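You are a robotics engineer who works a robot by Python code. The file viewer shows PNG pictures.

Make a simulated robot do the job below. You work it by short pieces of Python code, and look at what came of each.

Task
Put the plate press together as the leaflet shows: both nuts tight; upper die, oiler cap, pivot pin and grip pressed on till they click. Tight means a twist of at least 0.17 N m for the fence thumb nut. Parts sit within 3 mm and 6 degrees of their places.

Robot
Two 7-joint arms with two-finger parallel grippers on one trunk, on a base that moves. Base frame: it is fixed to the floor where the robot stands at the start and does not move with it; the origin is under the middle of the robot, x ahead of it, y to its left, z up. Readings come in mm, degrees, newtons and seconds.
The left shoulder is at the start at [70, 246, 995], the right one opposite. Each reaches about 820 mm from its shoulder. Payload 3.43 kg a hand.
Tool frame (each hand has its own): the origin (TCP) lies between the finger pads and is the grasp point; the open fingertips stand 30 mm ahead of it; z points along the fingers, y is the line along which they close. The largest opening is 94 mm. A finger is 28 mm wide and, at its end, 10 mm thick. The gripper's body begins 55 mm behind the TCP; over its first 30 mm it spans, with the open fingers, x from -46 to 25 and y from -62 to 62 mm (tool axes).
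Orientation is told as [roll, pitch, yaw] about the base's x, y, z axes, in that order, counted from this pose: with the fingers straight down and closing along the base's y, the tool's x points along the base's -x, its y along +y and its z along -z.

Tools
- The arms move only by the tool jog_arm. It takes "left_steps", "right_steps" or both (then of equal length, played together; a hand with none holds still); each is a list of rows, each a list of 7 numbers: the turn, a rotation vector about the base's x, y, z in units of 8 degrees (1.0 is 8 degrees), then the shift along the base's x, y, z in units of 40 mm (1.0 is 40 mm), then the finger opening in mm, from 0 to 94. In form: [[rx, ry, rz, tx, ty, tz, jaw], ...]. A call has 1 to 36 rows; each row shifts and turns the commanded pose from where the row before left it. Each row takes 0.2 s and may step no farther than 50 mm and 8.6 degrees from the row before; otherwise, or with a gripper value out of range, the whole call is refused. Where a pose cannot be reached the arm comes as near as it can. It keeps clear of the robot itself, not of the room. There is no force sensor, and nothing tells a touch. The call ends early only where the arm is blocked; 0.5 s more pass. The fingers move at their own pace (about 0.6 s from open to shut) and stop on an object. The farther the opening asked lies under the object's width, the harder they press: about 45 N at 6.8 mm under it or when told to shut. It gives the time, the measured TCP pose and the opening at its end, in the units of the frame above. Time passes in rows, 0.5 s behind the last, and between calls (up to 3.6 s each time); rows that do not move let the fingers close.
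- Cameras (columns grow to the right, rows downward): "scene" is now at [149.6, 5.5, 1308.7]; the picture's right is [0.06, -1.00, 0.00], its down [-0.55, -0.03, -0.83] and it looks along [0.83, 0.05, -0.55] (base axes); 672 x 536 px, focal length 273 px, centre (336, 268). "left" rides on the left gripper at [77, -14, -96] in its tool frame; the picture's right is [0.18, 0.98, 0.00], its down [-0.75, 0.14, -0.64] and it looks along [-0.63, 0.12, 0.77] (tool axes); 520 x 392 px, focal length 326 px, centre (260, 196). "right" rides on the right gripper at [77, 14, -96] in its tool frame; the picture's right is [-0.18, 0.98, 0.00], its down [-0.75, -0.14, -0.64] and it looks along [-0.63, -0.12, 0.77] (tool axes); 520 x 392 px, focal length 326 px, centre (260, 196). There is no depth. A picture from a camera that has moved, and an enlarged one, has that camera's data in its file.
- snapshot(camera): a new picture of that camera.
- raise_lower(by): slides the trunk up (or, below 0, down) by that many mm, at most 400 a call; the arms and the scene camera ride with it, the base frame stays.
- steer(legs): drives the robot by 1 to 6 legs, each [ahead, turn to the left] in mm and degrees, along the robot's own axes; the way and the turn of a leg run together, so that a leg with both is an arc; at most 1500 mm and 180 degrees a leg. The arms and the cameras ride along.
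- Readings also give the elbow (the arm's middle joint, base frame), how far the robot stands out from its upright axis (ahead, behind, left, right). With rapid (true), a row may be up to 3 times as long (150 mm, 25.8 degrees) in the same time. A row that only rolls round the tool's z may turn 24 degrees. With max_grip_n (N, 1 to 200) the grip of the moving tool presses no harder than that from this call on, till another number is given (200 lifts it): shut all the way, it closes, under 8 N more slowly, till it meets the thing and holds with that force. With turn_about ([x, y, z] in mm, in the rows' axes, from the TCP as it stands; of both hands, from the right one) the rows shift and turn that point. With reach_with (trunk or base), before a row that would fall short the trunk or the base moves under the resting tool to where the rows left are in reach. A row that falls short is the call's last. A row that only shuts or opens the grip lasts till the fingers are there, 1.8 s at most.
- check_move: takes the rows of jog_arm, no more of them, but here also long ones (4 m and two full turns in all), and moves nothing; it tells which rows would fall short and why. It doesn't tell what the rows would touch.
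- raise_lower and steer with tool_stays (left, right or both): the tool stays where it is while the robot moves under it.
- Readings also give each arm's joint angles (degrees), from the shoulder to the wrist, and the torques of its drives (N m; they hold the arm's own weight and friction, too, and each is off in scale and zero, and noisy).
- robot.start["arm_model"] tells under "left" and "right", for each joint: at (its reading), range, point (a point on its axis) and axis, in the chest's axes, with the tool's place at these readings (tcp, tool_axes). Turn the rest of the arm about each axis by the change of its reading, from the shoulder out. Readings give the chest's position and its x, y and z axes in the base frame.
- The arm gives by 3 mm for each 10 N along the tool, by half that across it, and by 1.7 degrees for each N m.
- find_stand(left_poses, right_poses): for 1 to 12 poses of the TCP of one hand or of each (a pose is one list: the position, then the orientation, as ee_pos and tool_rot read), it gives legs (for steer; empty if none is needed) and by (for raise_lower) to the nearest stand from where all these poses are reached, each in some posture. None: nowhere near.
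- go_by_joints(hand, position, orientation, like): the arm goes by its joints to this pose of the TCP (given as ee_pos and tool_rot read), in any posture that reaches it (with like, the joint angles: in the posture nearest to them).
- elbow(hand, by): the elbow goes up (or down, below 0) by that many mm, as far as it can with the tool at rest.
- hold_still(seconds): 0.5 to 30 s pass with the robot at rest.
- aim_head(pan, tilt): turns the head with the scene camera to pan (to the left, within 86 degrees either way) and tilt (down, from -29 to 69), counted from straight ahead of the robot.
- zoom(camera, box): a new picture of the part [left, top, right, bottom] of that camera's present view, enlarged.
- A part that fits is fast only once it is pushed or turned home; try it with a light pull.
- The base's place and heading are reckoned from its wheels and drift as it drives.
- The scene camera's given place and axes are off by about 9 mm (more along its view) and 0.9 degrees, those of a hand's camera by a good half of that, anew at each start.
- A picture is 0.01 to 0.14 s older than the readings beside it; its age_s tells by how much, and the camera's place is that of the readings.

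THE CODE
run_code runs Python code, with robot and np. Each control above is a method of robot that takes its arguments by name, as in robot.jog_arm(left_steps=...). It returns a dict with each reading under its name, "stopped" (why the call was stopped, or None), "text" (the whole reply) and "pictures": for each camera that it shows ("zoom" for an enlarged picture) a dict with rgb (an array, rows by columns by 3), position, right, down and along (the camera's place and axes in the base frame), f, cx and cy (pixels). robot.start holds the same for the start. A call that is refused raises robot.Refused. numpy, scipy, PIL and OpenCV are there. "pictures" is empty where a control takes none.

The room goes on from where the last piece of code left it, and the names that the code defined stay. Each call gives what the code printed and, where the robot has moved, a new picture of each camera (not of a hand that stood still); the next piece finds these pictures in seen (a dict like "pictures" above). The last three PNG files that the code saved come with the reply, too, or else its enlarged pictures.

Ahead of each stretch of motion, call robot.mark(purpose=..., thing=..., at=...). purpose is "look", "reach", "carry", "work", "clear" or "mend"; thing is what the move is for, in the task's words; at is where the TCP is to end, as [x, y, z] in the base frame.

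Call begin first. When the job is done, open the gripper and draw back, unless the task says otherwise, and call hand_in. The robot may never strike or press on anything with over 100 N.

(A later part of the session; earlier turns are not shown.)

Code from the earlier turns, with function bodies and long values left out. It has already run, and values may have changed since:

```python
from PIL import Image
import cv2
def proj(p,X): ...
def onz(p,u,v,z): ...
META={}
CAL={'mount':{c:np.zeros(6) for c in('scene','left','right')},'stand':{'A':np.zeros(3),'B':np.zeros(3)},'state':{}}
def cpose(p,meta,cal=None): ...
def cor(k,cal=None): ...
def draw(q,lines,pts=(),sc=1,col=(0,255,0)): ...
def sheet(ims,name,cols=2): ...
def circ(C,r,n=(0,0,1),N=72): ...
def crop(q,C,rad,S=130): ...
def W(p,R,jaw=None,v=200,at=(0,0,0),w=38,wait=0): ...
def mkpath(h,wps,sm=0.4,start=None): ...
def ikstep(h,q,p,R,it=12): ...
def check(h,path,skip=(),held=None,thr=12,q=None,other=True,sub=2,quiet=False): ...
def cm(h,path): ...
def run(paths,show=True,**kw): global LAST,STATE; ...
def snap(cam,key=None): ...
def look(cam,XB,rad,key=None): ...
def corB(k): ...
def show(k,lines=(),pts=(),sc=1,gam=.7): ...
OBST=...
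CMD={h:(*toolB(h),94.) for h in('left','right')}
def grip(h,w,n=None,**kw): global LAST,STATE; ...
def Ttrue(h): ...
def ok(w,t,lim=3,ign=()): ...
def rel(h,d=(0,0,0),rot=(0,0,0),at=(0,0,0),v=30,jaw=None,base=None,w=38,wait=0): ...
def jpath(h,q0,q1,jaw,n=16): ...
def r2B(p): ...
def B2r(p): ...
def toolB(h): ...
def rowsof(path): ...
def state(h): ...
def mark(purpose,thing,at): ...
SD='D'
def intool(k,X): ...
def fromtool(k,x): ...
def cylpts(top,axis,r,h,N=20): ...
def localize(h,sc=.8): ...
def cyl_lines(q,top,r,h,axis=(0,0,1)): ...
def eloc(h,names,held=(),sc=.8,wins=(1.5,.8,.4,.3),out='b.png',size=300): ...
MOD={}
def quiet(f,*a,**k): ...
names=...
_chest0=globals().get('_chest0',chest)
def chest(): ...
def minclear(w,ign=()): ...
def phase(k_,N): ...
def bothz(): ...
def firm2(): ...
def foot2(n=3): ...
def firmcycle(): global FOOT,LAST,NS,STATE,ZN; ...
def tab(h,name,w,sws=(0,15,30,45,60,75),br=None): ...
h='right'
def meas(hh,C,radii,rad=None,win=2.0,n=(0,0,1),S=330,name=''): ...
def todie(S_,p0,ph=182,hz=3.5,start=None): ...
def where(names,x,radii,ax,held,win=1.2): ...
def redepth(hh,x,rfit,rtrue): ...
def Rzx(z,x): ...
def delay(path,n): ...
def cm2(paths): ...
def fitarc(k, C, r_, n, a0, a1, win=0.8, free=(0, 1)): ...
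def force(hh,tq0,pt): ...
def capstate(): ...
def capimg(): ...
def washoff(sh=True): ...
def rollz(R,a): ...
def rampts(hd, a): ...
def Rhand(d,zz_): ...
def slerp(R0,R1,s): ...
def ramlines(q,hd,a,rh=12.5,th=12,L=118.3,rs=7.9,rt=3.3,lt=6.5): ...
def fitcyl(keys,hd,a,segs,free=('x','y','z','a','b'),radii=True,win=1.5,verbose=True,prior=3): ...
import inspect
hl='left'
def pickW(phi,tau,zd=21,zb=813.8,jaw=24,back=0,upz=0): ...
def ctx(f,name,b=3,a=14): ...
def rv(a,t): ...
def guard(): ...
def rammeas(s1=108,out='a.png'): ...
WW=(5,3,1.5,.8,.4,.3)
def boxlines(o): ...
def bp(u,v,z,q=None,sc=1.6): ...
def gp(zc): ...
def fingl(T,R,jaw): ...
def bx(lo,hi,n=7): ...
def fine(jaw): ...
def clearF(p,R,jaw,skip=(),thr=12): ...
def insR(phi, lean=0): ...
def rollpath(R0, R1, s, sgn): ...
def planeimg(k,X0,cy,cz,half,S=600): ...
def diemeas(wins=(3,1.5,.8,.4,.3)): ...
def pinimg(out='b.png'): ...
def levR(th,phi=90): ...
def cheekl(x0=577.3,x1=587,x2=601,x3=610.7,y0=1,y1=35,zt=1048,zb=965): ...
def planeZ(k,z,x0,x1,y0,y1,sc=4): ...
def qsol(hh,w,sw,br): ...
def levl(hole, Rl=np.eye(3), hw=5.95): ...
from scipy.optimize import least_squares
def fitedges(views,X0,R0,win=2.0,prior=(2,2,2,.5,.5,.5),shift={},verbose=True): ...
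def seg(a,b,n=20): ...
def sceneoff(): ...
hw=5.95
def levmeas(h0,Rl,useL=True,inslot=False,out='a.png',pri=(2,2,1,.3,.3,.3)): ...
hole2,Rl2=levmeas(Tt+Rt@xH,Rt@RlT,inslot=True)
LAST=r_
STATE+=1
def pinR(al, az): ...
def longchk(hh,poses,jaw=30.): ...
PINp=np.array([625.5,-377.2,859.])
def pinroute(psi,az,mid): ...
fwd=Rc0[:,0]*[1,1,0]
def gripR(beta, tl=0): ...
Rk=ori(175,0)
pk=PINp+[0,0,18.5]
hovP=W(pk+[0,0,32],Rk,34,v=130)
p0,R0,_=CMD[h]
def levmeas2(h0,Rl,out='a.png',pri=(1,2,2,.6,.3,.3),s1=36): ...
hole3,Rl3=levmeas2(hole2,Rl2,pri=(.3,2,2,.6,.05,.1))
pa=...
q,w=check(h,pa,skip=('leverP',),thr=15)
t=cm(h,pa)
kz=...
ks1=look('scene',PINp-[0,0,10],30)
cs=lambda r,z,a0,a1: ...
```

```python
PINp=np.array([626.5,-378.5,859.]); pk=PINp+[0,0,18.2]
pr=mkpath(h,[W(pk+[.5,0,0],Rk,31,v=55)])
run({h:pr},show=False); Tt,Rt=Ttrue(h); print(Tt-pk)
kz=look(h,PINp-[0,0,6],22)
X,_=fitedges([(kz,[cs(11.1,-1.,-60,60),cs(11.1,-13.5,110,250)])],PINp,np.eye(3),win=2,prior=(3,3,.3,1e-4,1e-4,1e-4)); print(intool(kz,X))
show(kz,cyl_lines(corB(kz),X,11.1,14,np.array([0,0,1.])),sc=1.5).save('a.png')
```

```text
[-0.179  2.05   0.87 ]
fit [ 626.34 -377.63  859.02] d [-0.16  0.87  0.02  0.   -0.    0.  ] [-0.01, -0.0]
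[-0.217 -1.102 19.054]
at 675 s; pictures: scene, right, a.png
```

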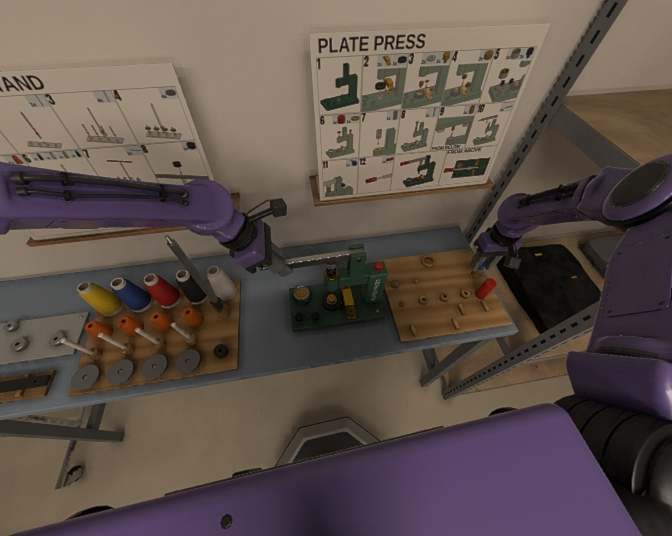

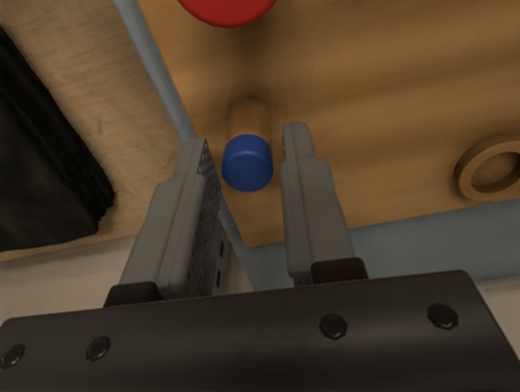

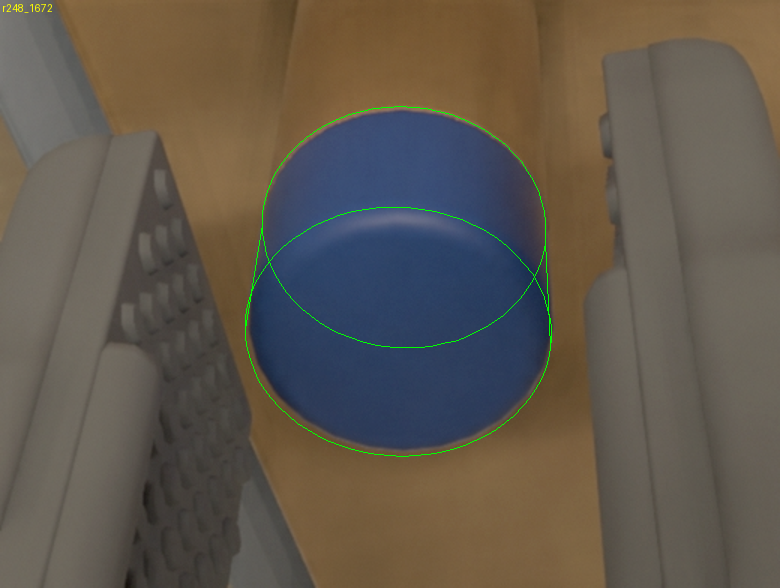

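```python
w=rel(h,[0,-.7,-.9]); pr=[CMD[h],(w['p'],w['R'],26.),(w['p'],w['R'],0.)]
run({h:pr},show=False,max_grip_n=42); print(LAST['right_grip_width'])
if 19<LAST['right_grip_width']<22.8:
    mark('carry','pivot pin',[543,17.75,1032.85])
    pr=mkpath(h,[rel(h,[0,0,38],v=45),rel(h,[0,6,78],v=90)])
    run({h:pr})
    Tt,Rt=Ttrue(h); k0=snap(h); Hh=fromtool(k0,np.array([-.2,0,18.8])); kz=look(h,Hh-[0,0,24],32); Hh=fromtool(kz,np.array([-.2,0,18.8])); A_=-Rt[:,2]
    show(kz,cyl_lines(corB(kz),Hh,11,14,A_)+cyl_lines(corB(kz),Hh-14*A_,4,33,A_),sc=1.7).save('a.png')
```

```text
20.2
t 677.9 chest z 1249.4
right cmd [ 627.  -373.2  954.3] [175.   0.   0.] err cam [-0.6 -0.   0.2] ee [-0.1 -0.3  0.5] [-0.3  0.3  0.1] grip 20.1 q [128, 41, -6, 78, -13, -53, 3] elbow [ 385. -288. 1360.]
at 678 s; pictures: scene, right, a.png
```

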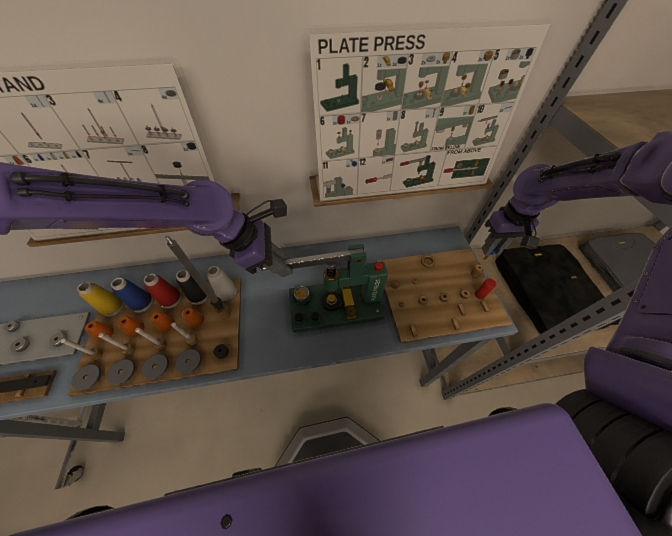

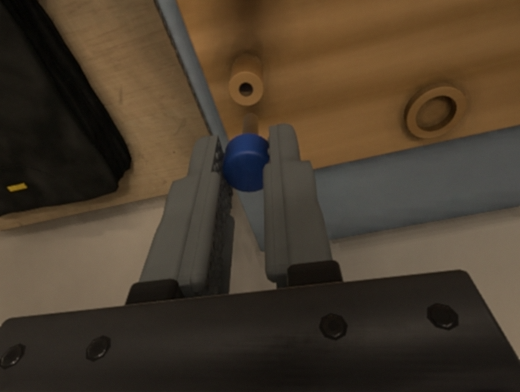

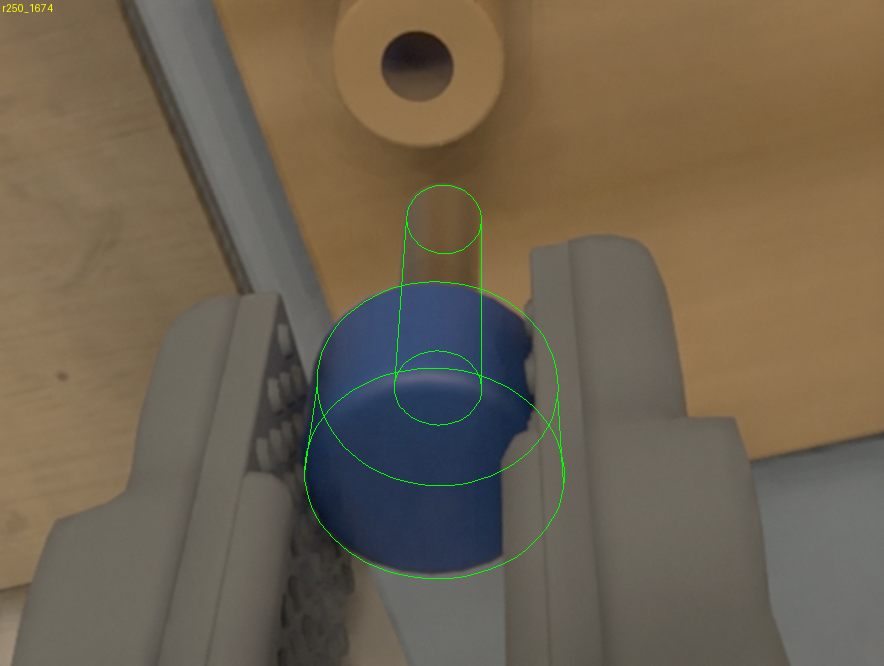

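```python
print(SD,{k:(v if k!='mount' else '..') for k,v in CAL.items() if k in('stand',)},list(CAL), META[kz])
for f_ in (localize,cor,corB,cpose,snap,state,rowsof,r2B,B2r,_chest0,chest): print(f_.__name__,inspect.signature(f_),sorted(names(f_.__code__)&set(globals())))
heldP=np.vstack([cylpts(np.array([0,0,18.8]),np.array([0,0,-1.]),11,14),cylpts(np.array([0,0,32.8]),np.array([0,0,-1.]),4,33)])
OBST['pin']=('c',626.5,-378.5,11,812.1,845)
Ri=pinR(0,90); preP=W([496,17.75,1032.85],Ri,0)
for mid in ([615,-300,985],[612,-230,1000],[612,-160,1010]):
    DCH=np.zeros(3); pa=mkpath(h,[W(mid,Rk,0)]); q1,w=quiet(check,h,pa,held=heldP,thr=20)
    DCH=-110*fwd
    for sw in (30,45):
        q2=qsol(h,preP,sw,1); pj,qs=jpath(h,q1,q2,20); q,w=quiet(check,h,pj,thr=40,q=q1,qs=qs,held=heldP)
        print(mid,sw,q1.round(),q2.round(),minclear(w),[p[0].round().tolist() for p in pj[::4]])
DCH=np.zeros(3)
```

```text
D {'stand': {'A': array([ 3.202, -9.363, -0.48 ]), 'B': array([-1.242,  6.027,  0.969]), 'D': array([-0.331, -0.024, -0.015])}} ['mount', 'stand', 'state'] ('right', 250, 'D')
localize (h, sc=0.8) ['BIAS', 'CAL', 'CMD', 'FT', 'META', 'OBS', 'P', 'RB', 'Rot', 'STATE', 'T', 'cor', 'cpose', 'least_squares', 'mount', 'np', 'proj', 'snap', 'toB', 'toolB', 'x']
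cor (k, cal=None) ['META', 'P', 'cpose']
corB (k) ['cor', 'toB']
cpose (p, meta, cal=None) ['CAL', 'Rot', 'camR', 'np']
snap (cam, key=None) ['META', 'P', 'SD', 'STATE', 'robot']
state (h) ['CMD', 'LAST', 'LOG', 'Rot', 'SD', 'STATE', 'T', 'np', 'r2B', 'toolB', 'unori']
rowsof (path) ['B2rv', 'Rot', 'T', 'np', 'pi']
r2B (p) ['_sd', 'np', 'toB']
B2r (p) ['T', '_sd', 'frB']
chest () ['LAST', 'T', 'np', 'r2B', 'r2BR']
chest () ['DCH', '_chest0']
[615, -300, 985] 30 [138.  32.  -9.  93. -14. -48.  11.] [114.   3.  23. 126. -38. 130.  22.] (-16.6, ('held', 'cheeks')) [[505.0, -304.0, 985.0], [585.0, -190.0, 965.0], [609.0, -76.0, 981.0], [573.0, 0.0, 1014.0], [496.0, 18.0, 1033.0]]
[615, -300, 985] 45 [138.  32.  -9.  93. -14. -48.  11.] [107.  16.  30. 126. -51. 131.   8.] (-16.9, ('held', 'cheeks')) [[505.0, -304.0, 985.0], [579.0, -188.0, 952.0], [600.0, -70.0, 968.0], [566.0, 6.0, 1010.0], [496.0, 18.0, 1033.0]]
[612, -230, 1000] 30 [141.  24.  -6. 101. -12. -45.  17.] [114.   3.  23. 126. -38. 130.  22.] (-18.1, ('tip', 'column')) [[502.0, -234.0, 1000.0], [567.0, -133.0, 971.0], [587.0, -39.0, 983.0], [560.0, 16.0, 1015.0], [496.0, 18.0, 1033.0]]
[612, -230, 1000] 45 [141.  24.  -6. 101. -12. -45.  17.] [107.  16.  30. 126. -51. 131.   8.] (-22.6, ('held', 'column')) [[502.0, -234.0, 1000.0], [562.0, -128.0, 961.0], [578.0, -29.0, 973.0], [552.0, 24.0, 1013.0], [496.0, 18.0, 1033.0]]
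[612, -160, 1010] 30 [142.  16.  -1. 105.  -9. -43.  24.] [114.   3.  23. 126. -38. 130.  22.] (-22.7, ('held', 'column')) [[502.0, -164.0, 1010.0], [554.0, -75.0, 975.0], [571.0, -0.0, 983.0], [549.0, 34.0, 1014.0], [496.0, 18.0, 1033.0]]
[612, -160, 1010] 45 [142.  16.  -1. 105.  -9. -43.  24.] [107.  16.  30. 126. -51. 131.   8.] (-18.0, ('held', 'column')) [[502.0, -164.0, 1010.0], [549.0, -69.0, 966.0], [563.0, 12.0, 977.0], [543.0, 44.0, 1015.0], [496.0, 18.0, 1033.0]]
at 678 s; pictures: none, as the robot has not moved
```

```python
mid=[615,-290,990]
DCH=np.zeros(3); pa=mkpath(h,[W(mid,Rk,0)]); q1,w=quiet(check,h,pa,held=heldP,thr=20)
DCH=-110*fwd; st=(np.array(mid)-110*fwd,Rk,0.)
for az in (90,45,0,135):
  Ri=pinR(0,az); preP=W([496,17.75,1032.85],Ri,0,v=120)
  for nm,wps in {'lin':[preP],'late':[W([495,-80,1000],slerp(Rk,Ri,.35),0),preP],'early':[W([505,-170,975],slerp(Rk,Ri,.65),0),preP]}.items():
    pb=mkpath(h,wps,start=st); q=q1.copy();Q=[]
    for a,b,_ in pb[1:]: q,e=ikstep(h,q,a,b);Q.append([*q,e])
    Q=np.array(Q); q_,w=quiet(check,h,pb,thr=30,q=q1,held=heldP)
    print(az,nm,len(pb),'end',Q[-1].round(),'min',Q.min(0).round(),'max',Q.max(0).round(),minclear(w))
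DCH=np.zeros(3)
```

```text
90 lin 19 end [ 95.  32.  42. 126. -63. 126.  -6.   0.] min [ 95.  32. -10.  96. -63. -46.  -6.   0.] max [153.  59.  42. 136. -13. 126.  13.   0.] (14.6, ('held', 'cheeks'))
90 late 19 end [105.  19.  32. 126. -54. 131.   5.   0.] min [105.  19.  -9.  97. -54. -45.   5.   0.] max [147.  37.  32. 135. -13. 131.  20.   0.] (15.1, ('held', 'cheeks'))
90 early 22 end [ 89.  37.  48. 126. -66. 123. -10.   0.] min [ 89.  32. -12.  96. -66. -46. -10.   0.] max [154.  85.  48. 132. -13. 123.  12.   0.] (14.2, ('held', 'cheeks'))
45 lin 23 end [ 83.  41.  54. 126. -68. 119.  33.   0.] min [ 83.  32.  -9.  95. -68. -47.   7.   0.] max [155.  83.  54. 133.  -3. 119.  40.   0.] (14.7, ('held', 'cheeks'))
45 late 23 end [ 80.  42.  57. 126. -69. 117.  32.   0.] min [ 80.  31.  -9.  96. -69. -47.  12.   0.] max [146.  69.  57. 133.  -4. 117.  36.   0.] (15.1, ('held', 'cheeks'))
45 early 24 end [ 169.  141.  -34.  132.  135.  -53. -131.   40.] min [ 139.   32.  -34.   95.  -13.  -53. -148.    0.] max [170. 141.  -8. 132. 152.  -4.  13.  40.] (14.3, ('held', 'cheeks'))
0 lin 27 end [ 41.  49.  96. 126. 163. -96. -55.   0.] min [ 41.  32.  -9.  95. -12. -96. -69.   0.] max [150.  87.  96. 130. 163.  -9.  23.   0.] (14.7, ('held', 'cheeks'))
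0 late 27 end [  4.  36. 132. 126. -77.  70.  60.   0.] min [  4.  32.  -8.  95. -77. -48.  12.   0.] max [142.  81. 132. 130.  12.  70.  61.   0.] (15.1, ('held', 'cheeks'))
0 early 27 end [170. 147. -35. 130. -74.  53.  62.  26.] min [139.  32. -35.  93. -74. -50. -22.   0.] max [170. 147.   1. 130.  37.  53.  62.  26.] (14.3, ('held', 'cheeks'))
135 lin 17 end [117.  -4.  21. 126. -31. 128. -15.   0.] min [117.  -4. -11.  96. -31. -45. -15.   0.] max [150.  31.  21. 137. -14. 128.  12.   0.] (14.7, ('held', 'cheeks'))
135 late 17 end [123. -22.  15. 126. -11. 118.   7.   0.] min [123. -22.  -9.  97. -18. -45.   7.   0.] max [146.  31.  15. 136. -11. 118.  21.   0.] (15.1, ('held', 'cheeks'))
135 early 20 end [105.  19.  32. 126. -54. 131. -40.   0.] min [105.  19. -13.  96. -54. -45. -40.   0.] max [148.  46.  32. 133. -14. 131.  11.   0.] (14.2, ('held', 'cheeks'))
at 678 s; pictures: none, as the robot has not moved
```

```python
pa=mkpath(h,[W(mid,Rk,0,v=150)]); q,w=check(h,pa,held=heldP,thr=15)
run({h:pa},show=False)
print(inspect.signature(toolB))
bR=toolB(h); bL=toolB(hl); print(bR[0],bL[0]); cR=CMD[h]; cL=CMD[hl]; c0,Rc0=chest()
tqLh=np.array(LAST['left_joint torques'])
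r_=robot.steer(legs=[[-110,0]],tool_stays='left'); LAST=r_; STATE+=1
CAL['stand']['E']=CAL['stand']['D'].copy(); SD='E'
print(r_['text'][:1500])
aR=toolB(h); aL=toolB(hl); print(aR[0],aL[0],aL[0]-bL[0],chest()[0]-c0)
```

```text
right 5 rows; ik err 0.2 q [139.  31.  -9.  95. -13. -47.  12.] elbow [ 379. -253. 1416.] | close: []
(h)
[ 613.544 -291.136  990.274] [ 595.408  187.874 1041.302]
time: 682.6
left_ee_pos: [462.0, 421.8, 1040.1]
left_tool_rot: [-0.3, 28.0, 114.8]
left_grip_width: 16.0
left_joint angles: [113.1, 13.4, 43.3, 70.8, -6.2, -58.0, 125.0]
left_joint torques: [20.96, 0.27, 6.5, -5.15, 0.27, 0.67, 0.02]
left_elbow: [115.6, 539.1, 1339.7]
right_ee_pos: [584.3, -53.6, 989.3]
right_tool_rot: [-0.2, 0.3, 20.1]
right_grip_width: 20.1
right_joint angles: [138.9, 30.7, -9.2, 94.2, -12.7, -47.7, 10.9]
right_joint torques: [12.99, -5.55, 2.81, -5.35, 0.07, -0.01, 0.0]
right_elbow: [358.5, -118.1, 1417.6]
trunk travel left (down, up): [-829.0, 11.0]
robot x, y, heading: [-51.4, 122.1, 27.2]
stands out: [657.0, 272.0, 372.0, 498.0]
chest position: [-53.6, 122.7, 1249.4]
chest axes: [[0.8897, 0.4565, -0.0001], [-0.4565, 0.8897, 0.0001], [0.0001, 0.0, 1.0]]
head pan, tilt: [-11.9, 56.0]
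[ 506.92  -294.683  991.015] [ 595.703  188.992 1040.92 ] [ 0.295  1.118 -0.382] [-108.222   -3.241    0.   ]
at 683 s; pictures: scene, right
```

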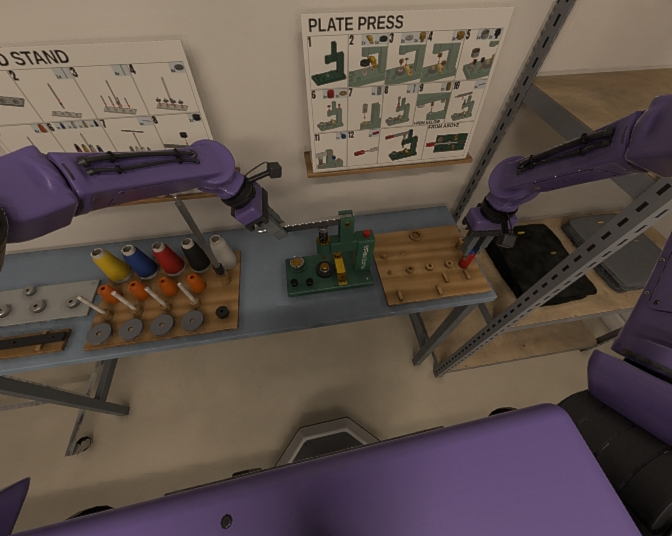

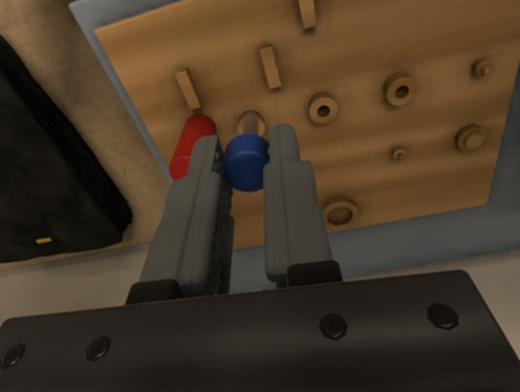

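```python
feat=[('nutF',MOD['nutF1'][1],[MOD['nutF0'][2],MOD['nutF1'][2]]),('h1',MOD['h10'][1],[12.02,5.65]),('hL',MOD['holdL0'][1],[MOD['holdL0'][2],MOD['holdL1'][2]]),('bd1',MOD['bd1P'][1],[10.8]),('cap',MOD['capP'][1],[8.9]),('bw',MOD['bwP0'][1],[17.]),('pinH',np.array([626.5,-378.5,845.]),[11,4.5])]
ob=[];ims=[]
for n_,C,rr in feat:
    C2,r2_,k_,im_=meas('scene',C,rr,rad=22,win=3,name=n_,S=220); print('      off',(C2-C).round(2)); ob.append((k_,proj(corB(k_),C2[None])[0],np.array(C,float))); ims.append(im_)
sheet(ims,'a.png',4)
s0=CAL['stand']['E'].copy()
def rs(s):
    CAL['stand']['E']=s; return np.concatenate([(onz(corB(k_),*uv,C[2])-C)[:2] for k_,uv,C in ob])
sol=least_squares(rs,s0,loss='soft_l1',f_scale=.3,diff_step=None); print(sol.x,rs(sol.x).round(2))
```

```text
nutF [550.1   28.81 843.6 ] [ 3.17 12.25] sc 5.1
      off [ 2.1  -0.79  0.  ]
h1 [ 561.46 -249.97  824.  ] [12.05  5.45] sc 7.1
      off [ 2.21 -0.68  0.  ]
hL [ 561.35 -186.08  824.  ] [11.92  5.53] sc 6.3
      off [ 2.23 -0.75  0.  ]
bd1 [555.35 168.98 846.8 ] [10.62] sc 6.0
      off [ 1.25 -1.37  0.  ]
cap [596.74 -41.33 976.5 ] [8.82] sc 5.9
      off [ 2.74 -1.23  0.  ]
bw [595.54  74.8  968.5 ] [16.9] sc 6.3
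      off [ 1.67 -1.06  0.  ]
pinH [ 628.67 -378.91  845.  ] [10.66  4.3 ] sc 4.1
      off [ 2.17 -0.41  0.  ]
[-2.343  0.003 -0.092] [ 0.24  0.12 -0.01  0.22  0.09  0.15 -0.41 -0.47  0.79 -0.38 -0.12 -0.21 -0.23  0.4 ]
at 683 s; pictures: a.png
```

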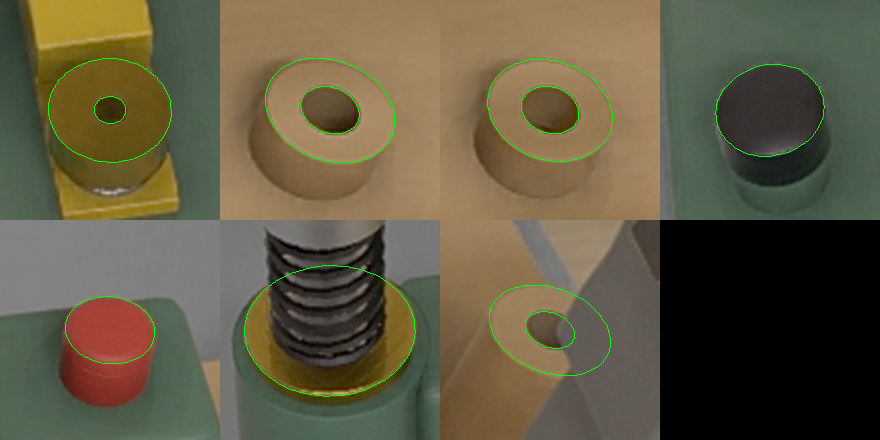

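```python
aR=toolB(h); aL=toolB(hl)
CMD[h]=(cR[0]+aR[0]-bR[0],aR[1]@bR[1].T@cR[1],cR[2]); CMD[hl]=(cL[0]+aL[0]-bL[0],aL[1]@bL[1].T@cL[1],cL[2]); state(h); state(hl)
def levmeas3(h0,Rl,out='a.png',pri=(.5,2,2,.6,.05,.3)):
    so=quiet(sceneoff); print('scene off',so.round(2))
    ks2=look('scene',h0+[0,70,0],90)
    vs=[(ks2,[seg([hw,-10,11],[hw,135,11],50),seg([-hw,25,-11],[-hw,40,-11],8),seg([-hw,80,-11],[-hw,135,-11],20),seg([-1,-12.5,11],[4,-12.5,11],12)])]
    hole2,Rl2=fitedges(vs,h0,Rl,shift={ks2:so},prior=pri,win=2.5); print('dir',Rl2[:,1].round(4))
    ims=[draw(crop(corB(ks2),h0+[0,15,0],40,600),levl(hole2+so,Rl2)),draw(crop(corB(ks2),h0+[0,110,0],60,600),levl(hole2+so,Rl2))]
    sheet(ims,out,2); return hole2,Rl2
hole3,Rl3=levmeas3(np.array([594,17.5,1033.]),Rl3)
Ri=pinR(0,90); preP=W([496,17.75,1032.85],Ri,0,v=110)
pb=mkpath(h,[W([495,-80,1000],slerp(CMD[h][1],Ri,.35),0),preP]); q,w=check(h,pb,held=heldP,thr=30); t=cm(h,pb)
```

```text
right cmd [ 506.1 -292.6  990.7] [175.   -0.    0.1] err cam [-1.5 -1.1  0.3] ee [-1.9 -1.8 -1.4] [-0.2  0.2  0. ] grip 20.1 q [139, 31, -9, 94, -13, -48, 11] elbow [ 272. -257. 1418.]
left cmd [ 591.9  190.8 1042.7] [269.7 -28.    0. ] err cam [ 2.1 -1.  -1.8] ee [ 3.1 -2.8 -2.6] [-0.  -0.3  0.4] grip 16.0 q [113, 13, 43, 71, -6, -58, 125] elbow [ 331.  441. 1340.]
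scene off [-0.1   0.13  0.  ]
fit [ 595.59   16.6  1032.33] d [ 1.59 -0.9  -0.67 -0.6  -0.01 -0.14] [0.06, -0.3, -0.13, 0.01]
dir [-0.     0.999 -0.035]
right 18 rows; ik err 0.2 q [104.  21.  33. 126. -55. 130.   4.] elbow [ 356. -188. 1293.] | close: [((15.1, 17), ('held', 'cheeks')), ((25.5, 11), ('held', 'column'))]
every row is in reach
at 683 s; pictures: scene, a.png
```

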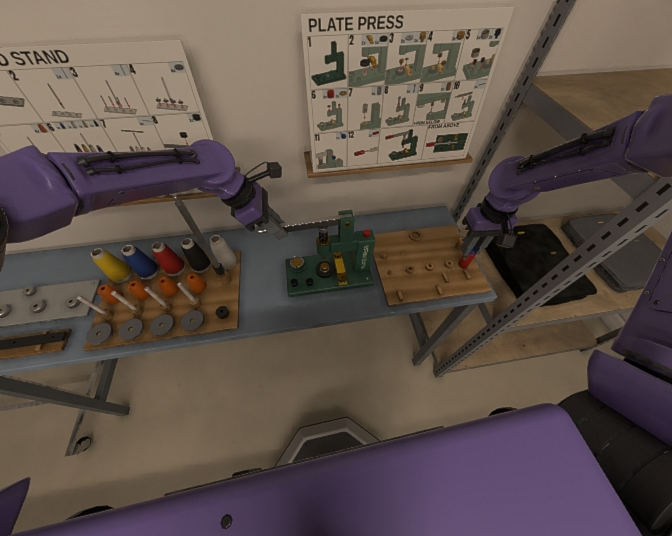

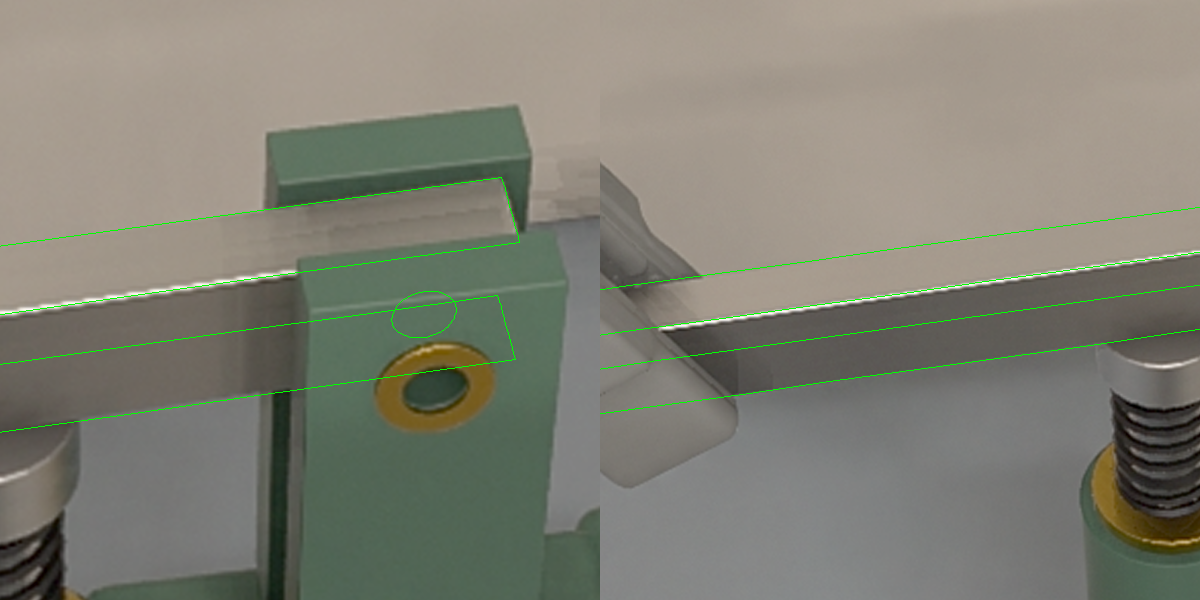

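```python
mark('carry','pivot pin',preP['p'])
run({h:pb})
Tt,Rt=Ttrue(h); kz=look(h,np.array([577,25,1032.]),40)
Hh=fromtool(kz,np.array([-.2,0,18.8])); A_=-Rt[:,2]
L=cyl_lines(corB(kz),Hh,11,14,A_)+cyl_lines(corB(kz),Hh-14*A_,4,33,A_)+[circ(np.array([576.3,17.75,1032.85]),8,(1,0,0)),circ(np.array([576.3,17.75,1032.85]),4.3,(1,0,0))]+cheekl(577.5,587.2,600.8,610.5,1,34.6,1047.8)
show(kz,L,sc=1.8).save('a.png')
```

```text
t 686.7 chest z 1250.5
right cmd [ 496.    17.8 1032.9] [341.6 -90.   90. ] err cam [-4.1 -2.1 -0.8] ee [-4.  -3.9 -0.9] [0.1 0.4 0.1] grip 20.1 q [105, 21, 32, 127, -55, 130, 4] elbow [ 356. -189. 1296.]
at 687 s; pictures: scene, right, a.png
```

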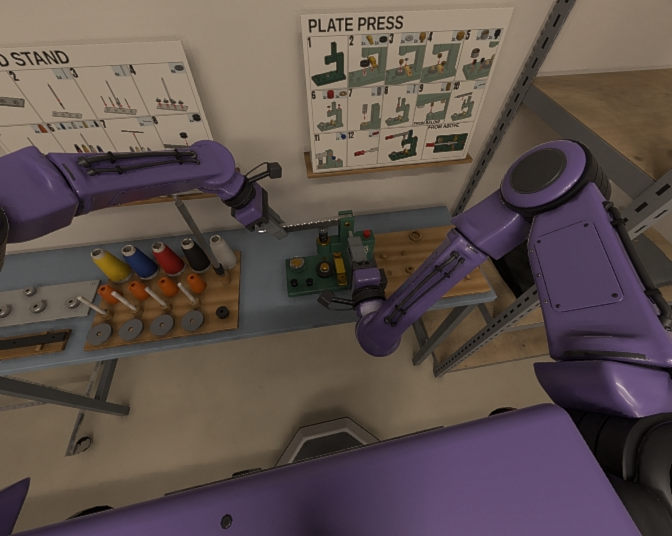

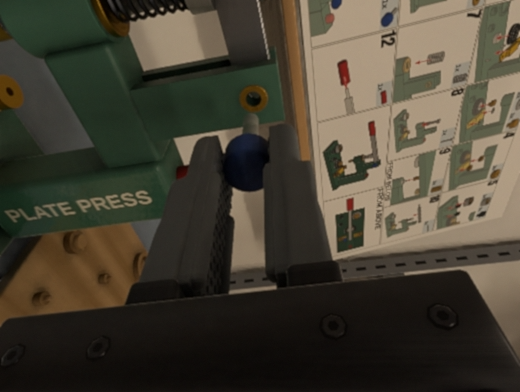

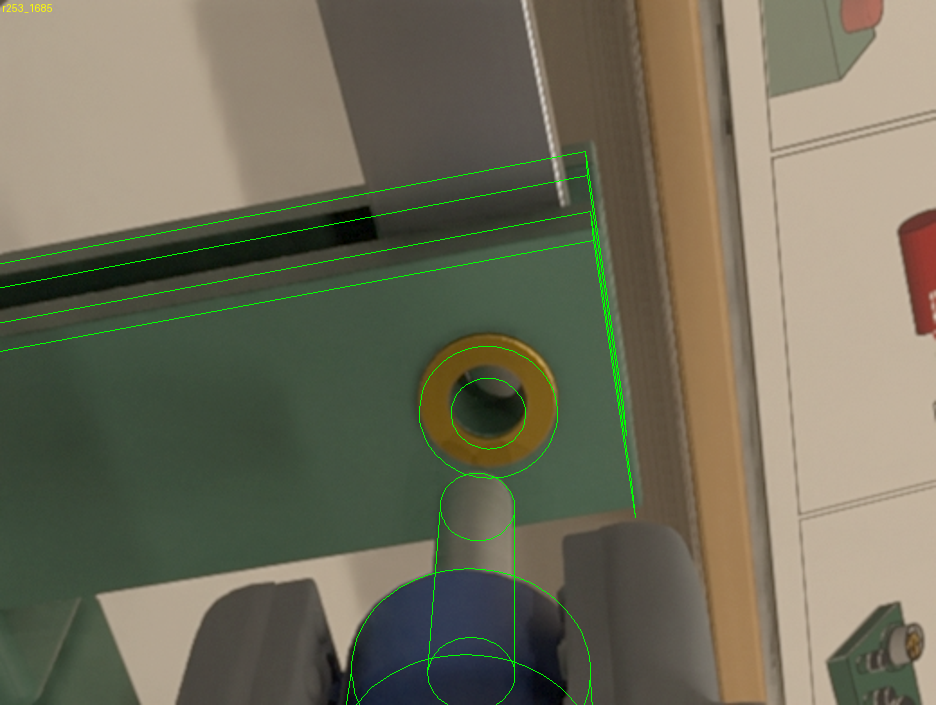

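```python
MOD['bush1']=('c',np.array([576.293,17.752,1032.85]),4.3,(-1,0,0))
T,R=eloc(h,['bush0','bush1','nutF0','nutF1','guide1','bwP0'],out='c.png',wins=WW)
kz=look(h,T+R@np.array([0,0,45.]),26); Hh=fromtool(kz,np.array([-.2,0,18.8])); A_=-R[:,2]
ks1=look('scene',np.array([560,18,1033.]),35); so=quiet(sceneoff); print(so)
show(kz,cyl_lines(corB(kz),Hh,11,14,A_)+cyl_lines(corB(kz),Hh-14*A_,4,33,A_),sc=1.6,gam=.5).save('a.png')
draw(crop(corB(ks1),np.array([555,18,1033.]),35,700),cyl_lines(corB(ks1),Hh,11,14,A_)+cyl_lines(corB(ks1),Hh-14*A_,4,33,A_)+[circ(MOD['bush0'][1],8,(1,0,0))]).save('b.png')
```

```text
nutF0 hidden
nutF1 hidden
right eloc true-cmd [-4.83 -3.03 -1.36] [-0.03  0.41  0.08] prior chi2 65.8 {'bush0': (52, 0.25), 'bush1': (54, 0.16), 'guide1': (18, 0.11), 'bwP0': (18, 0.26)}
[-0.303  0.206  0.   ]
at 687 s; pictures: c.png, a.png, b.png
```

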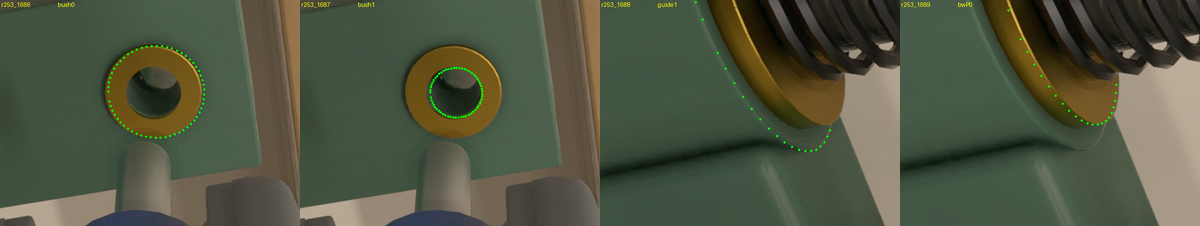

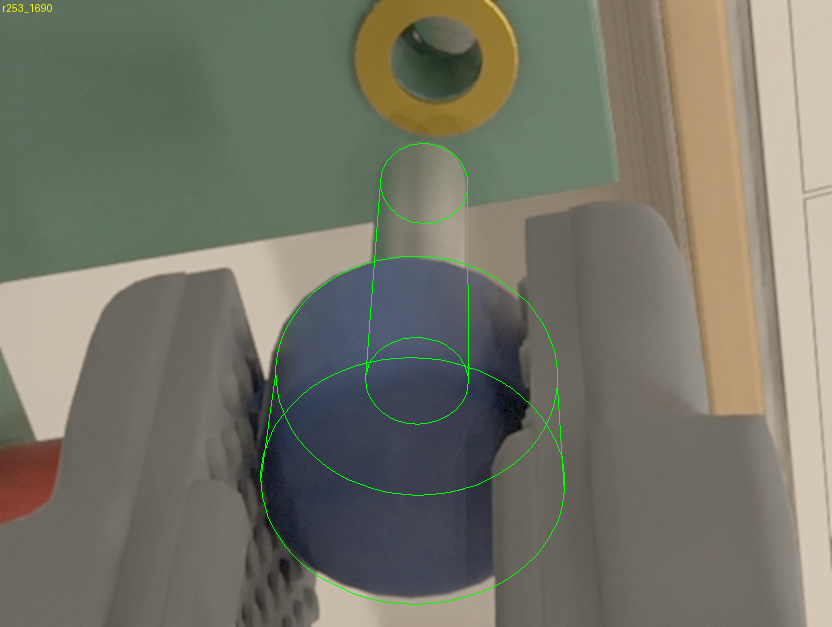

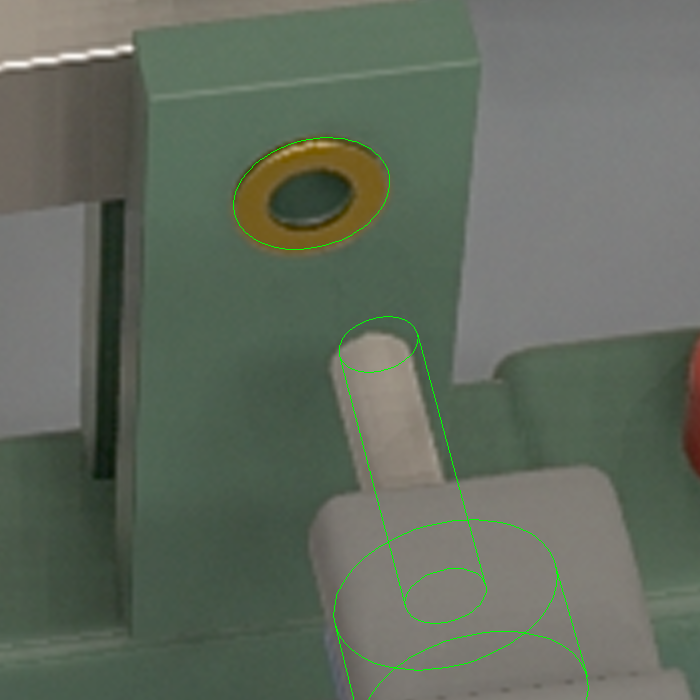

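```python
CAL['state'].pop((h,STATE),None); print([k for k in list(CAL['state'])[-4:]])
Tt,Rt=Ttrue(h); print(Tt)
CMD[h]=(np.array([491.7,16.2,1032.1]),CMD[h][1],0.)
T,R=eloc(h,['bush0','bush1','guide1'],out='c.png',wins=WW); print(T,R.round(4))
kz=look(h,T+R@np.array([0,0,45.]),26)
Cb,rb,kb,imb=meas(h,MOD['bush0'][1],[7.96,4.3],rad=14,win=1.,n=(-1,0,0),name='bush by hand')
Cb2,rb,kb,imb=meas('scene',MOD['bush0'][1],[7.96,4.3],rad=14,win=1.,n=(-1,0,0),name='bush by scene')
```

```text
[('left', 241), ('left', 242), ('left', 243), ('right', 247)]
[ 491.898   15.624 1032.06 ]
right eloc true-cmd [-1.14 -1.31 -0.31] [0.02 0.34 0.08] prior chi2 14.9 {'bush0': (59, 0.07), 'bush1': (59, 0.14), 'guide1': (19, 0.22)}
[ 490.556   14.885 1031.786] [[-0.001  0.006  1.   ]
 [ 1.    -0.     0.001]
 [ 0.     1.    -0.006]]
bush by hand [ 576.29   17.71 1032.69] [8.01 4.56] sc 6.3
bush by scene [ 576.29   17.86 1032.54] [7.95 4.15] sc 6.1
at 687 s; pictures: c.png
```

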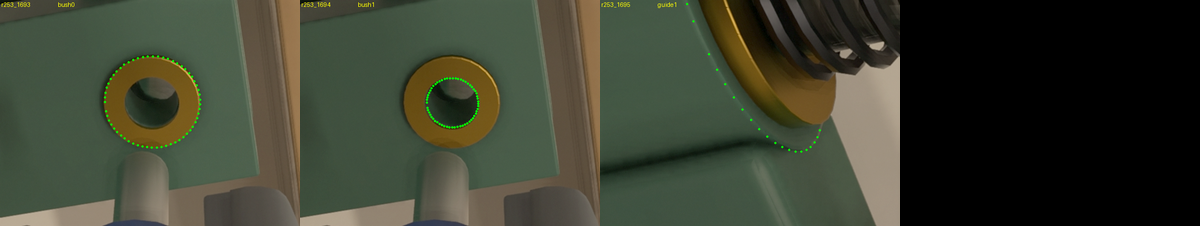

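```python
MOD['bush1']=('c',np.array([576.293,17.752,1032.85]),4.52,(-1,0,0)); CAL['state'].pop((h,STATE),None)
T,R=eloc(h,['bush0','bush1','guide1'],out=None,wins=WW); print(T)
kz=look(h,T+R@np.array([0,0,45.]),26); ks1=look('scene',np.array([555,16,1032.]),35)
Hh=fromtool(kz,np.array([-.2,0,18.8])); A_=-R[:,2]
H1,A1,r1=fitcyl([(kz,[0,1,3]),(ks1,[2])],Hh,A_,[('c',13.5,13.5,11.),('s',35,44,4.),('s',32,43,4.),('c',1,1,10.9)],win=1.2,prior=1.5)
xP=intool(kz,H1); aP=intool(kz,H1-A1)-xP; print('in tool',xP,aP,'tip',H1-46*A1)
sheet([draw(crop(corB(kz),H1-30*A1,22,600),cyl_lines(corB(kz),H1,11,14,A1)+cyl_lines(corB(kz),H1-14*A1,r1[1],31,A1)+[circ(H1-46*A1,3.,A1)]),draw(crop(corB(ks1),H1-40*A1,20,600),cyl_lines(corB(ks1),H1-14*A1,r1[2],31,A1)+[circ(H1-46*A1,3.,A1)])],'a.png')
kl2=look(h,np.array([588,45,1032.]),34); im,ys,zs=planeimg(kl2,588.3,45,1032,22)
g2=cv2.GaussianBlur(im.astype(np.float32),(0,0),2)
for y0,y1 in ((42,48),(55,60)):
    m=(ys>y0)&(ys<y1);pf=np.linalg.norm(np.gradient(g2[:,m].mean(1),axis=0),axis=1);print(y0,[(round(zs[i],2),round(float(pf[i]),1)) for i in range(1,599) if pf[i]>pf[i-1] and pf[i]>pf[i+1] and pf[i]>1.2])
Image.fromarray(np.clip((im/255.)**.6*255,0,255).astype(np.uint8)).save('b.png')
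```

```text
right eloc true-cmd [-1.19 -1.29 -0.24] [0.02 0.34 0.08] prior chi2 15.0 {'bush0': (59, 0.03), 'bush1': (59, 0.05), 'guide1': (19, 0.27)}
[ 490.506   14.913 1031.863]
fit [ 507.7    16.01 1031.41] [-1.     0.001 -0.002] [10.87  3.99  3.99 10.95] med 0.75
in tool [ 1.074 -0.354 17.201] [-0.003  0.008  1.   ] tip [ 553.703   15.953 1031.483]
42 [(np.float64(1053.78), 1.5), (np.float64(1051.8), 1.7), (np.float64(1045.04), 11.5), (np.float64(1044.38), 21.3), (np.float64(1043.94), 31.5), (np.float64(1022.63), 13.4)]
55 [(np.float64(1053.78), 1.3), (np.float64(1051.87), 1.8), (np.float64(1044.67), 12.2), (np.float64(1044.01), 25.0), (np.float64(1043.57), 33.5), (np.float64(1022.27), 12.3)]
at 687 s; pictures: a.png, b.png
```

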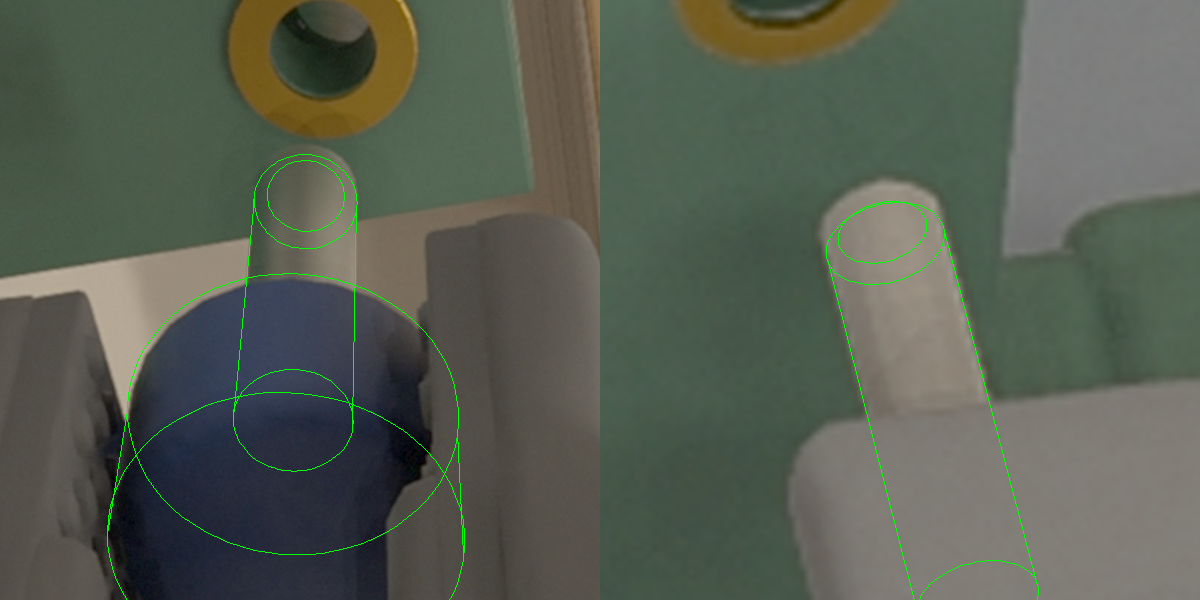

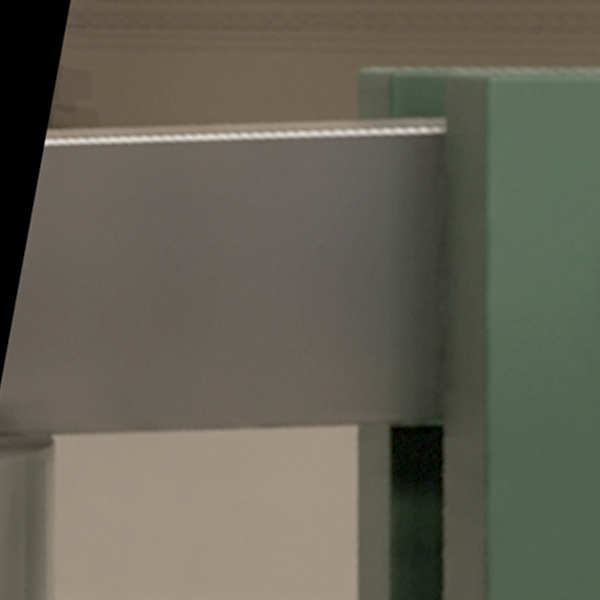

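```python
def levz(out='b.png'):
    kl2=look(h,np.array([588,45,1032.]),34); im,ys,zs=planeimg(kl2,588.3,45,1032,22)
    g2=cv2.GaussianBlur(im.astype(np.float32),(0,0),2);zz_=[]
    for y0,y1 in ((42,48),(54,59)):
        m=(ys>y0)&(ys<y1);pf=np.linalg.norm(np.gradient(g2[:,m].mean(1),axis=0),axis=1);mm=(zs>1018)&(zs<1026);zz_.append(zs[mm][pf[mm].argmax()])
    sl=(zz_[1]-zz_[0])/11.5; print('bottom',np.round(zz_,2),'slope %.4f'%sl,'hole z %.2f'%(zz_[0]+11-sl*27.25))
    kb=look(h,MOD['bush0'][1],12); imb,_,_=planeimg(kb,576.3,17.75,1032.85,7)
    sheet([Image.fromarray(np.clip((i_/255.)**.5*255,0,255).astype(np.uint8)) for i_ in (im,imb)],out)
levz('a.png')
mark('work','lever (line its hole up)',CMD[hl][0]+[0,1,2])
piv=(np.array([594,89.4,1021.5])-CMD[hl][0])@CMD[hl][1]
pl=mkpath(hl,[rel(hl,[0,1.0,0],rot=(1.25,0,0),at=piv,v=5,w=3)])
run({hl:pl},show=False); state(hl)
T,R=eloc(h,['bush0','bush1','guide1'],out=None,wins=WW); levz()
hole3,Rl3=levmeas3(np.array([594.3,17.5,1033.]),np.eye(3),out='c.png',pri=(1,2,.5,.6,.05,.3))
```

```text
bottom [1022.63 1022.27] slope -0.0319 hole z 1034.50
left cmd [ 591.9  191.3 1044.9] [269.7 -26.7   0. ] err cam [ 1.8 -2.1 -0.5] ee [ 2.9 -2.7 -1.6] [-0.5 -0.5  0.5] grip 16.0 q [114, 13, 43, 71, -6, -58, 126] elbow [ 331.  439. 1345.]
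right eloc true-cmd [-1.08 -1.43 -0.61] [0.02 0.36 0.09] prior chi2 15.9 {'bush0': (59, 0.03), 'bush1': (59, 0.05), 'guide1': (13, 0.1)}
bottom [1021.83 1021.68] slope -0.0128 hole z 1033.17
scene off [-0.22  0.21  0.  ]
fit [ 595.11   17.13 1031.15] d [ 0.81 -0.37 -1.85 -1.2  -0.02 -0.25] [0.18, -0.41, -0.16, 0.01]
dir [ 0.004  1.    -0.021]
at 688 s; pictures: scene, a.png, b.png, c.png
```

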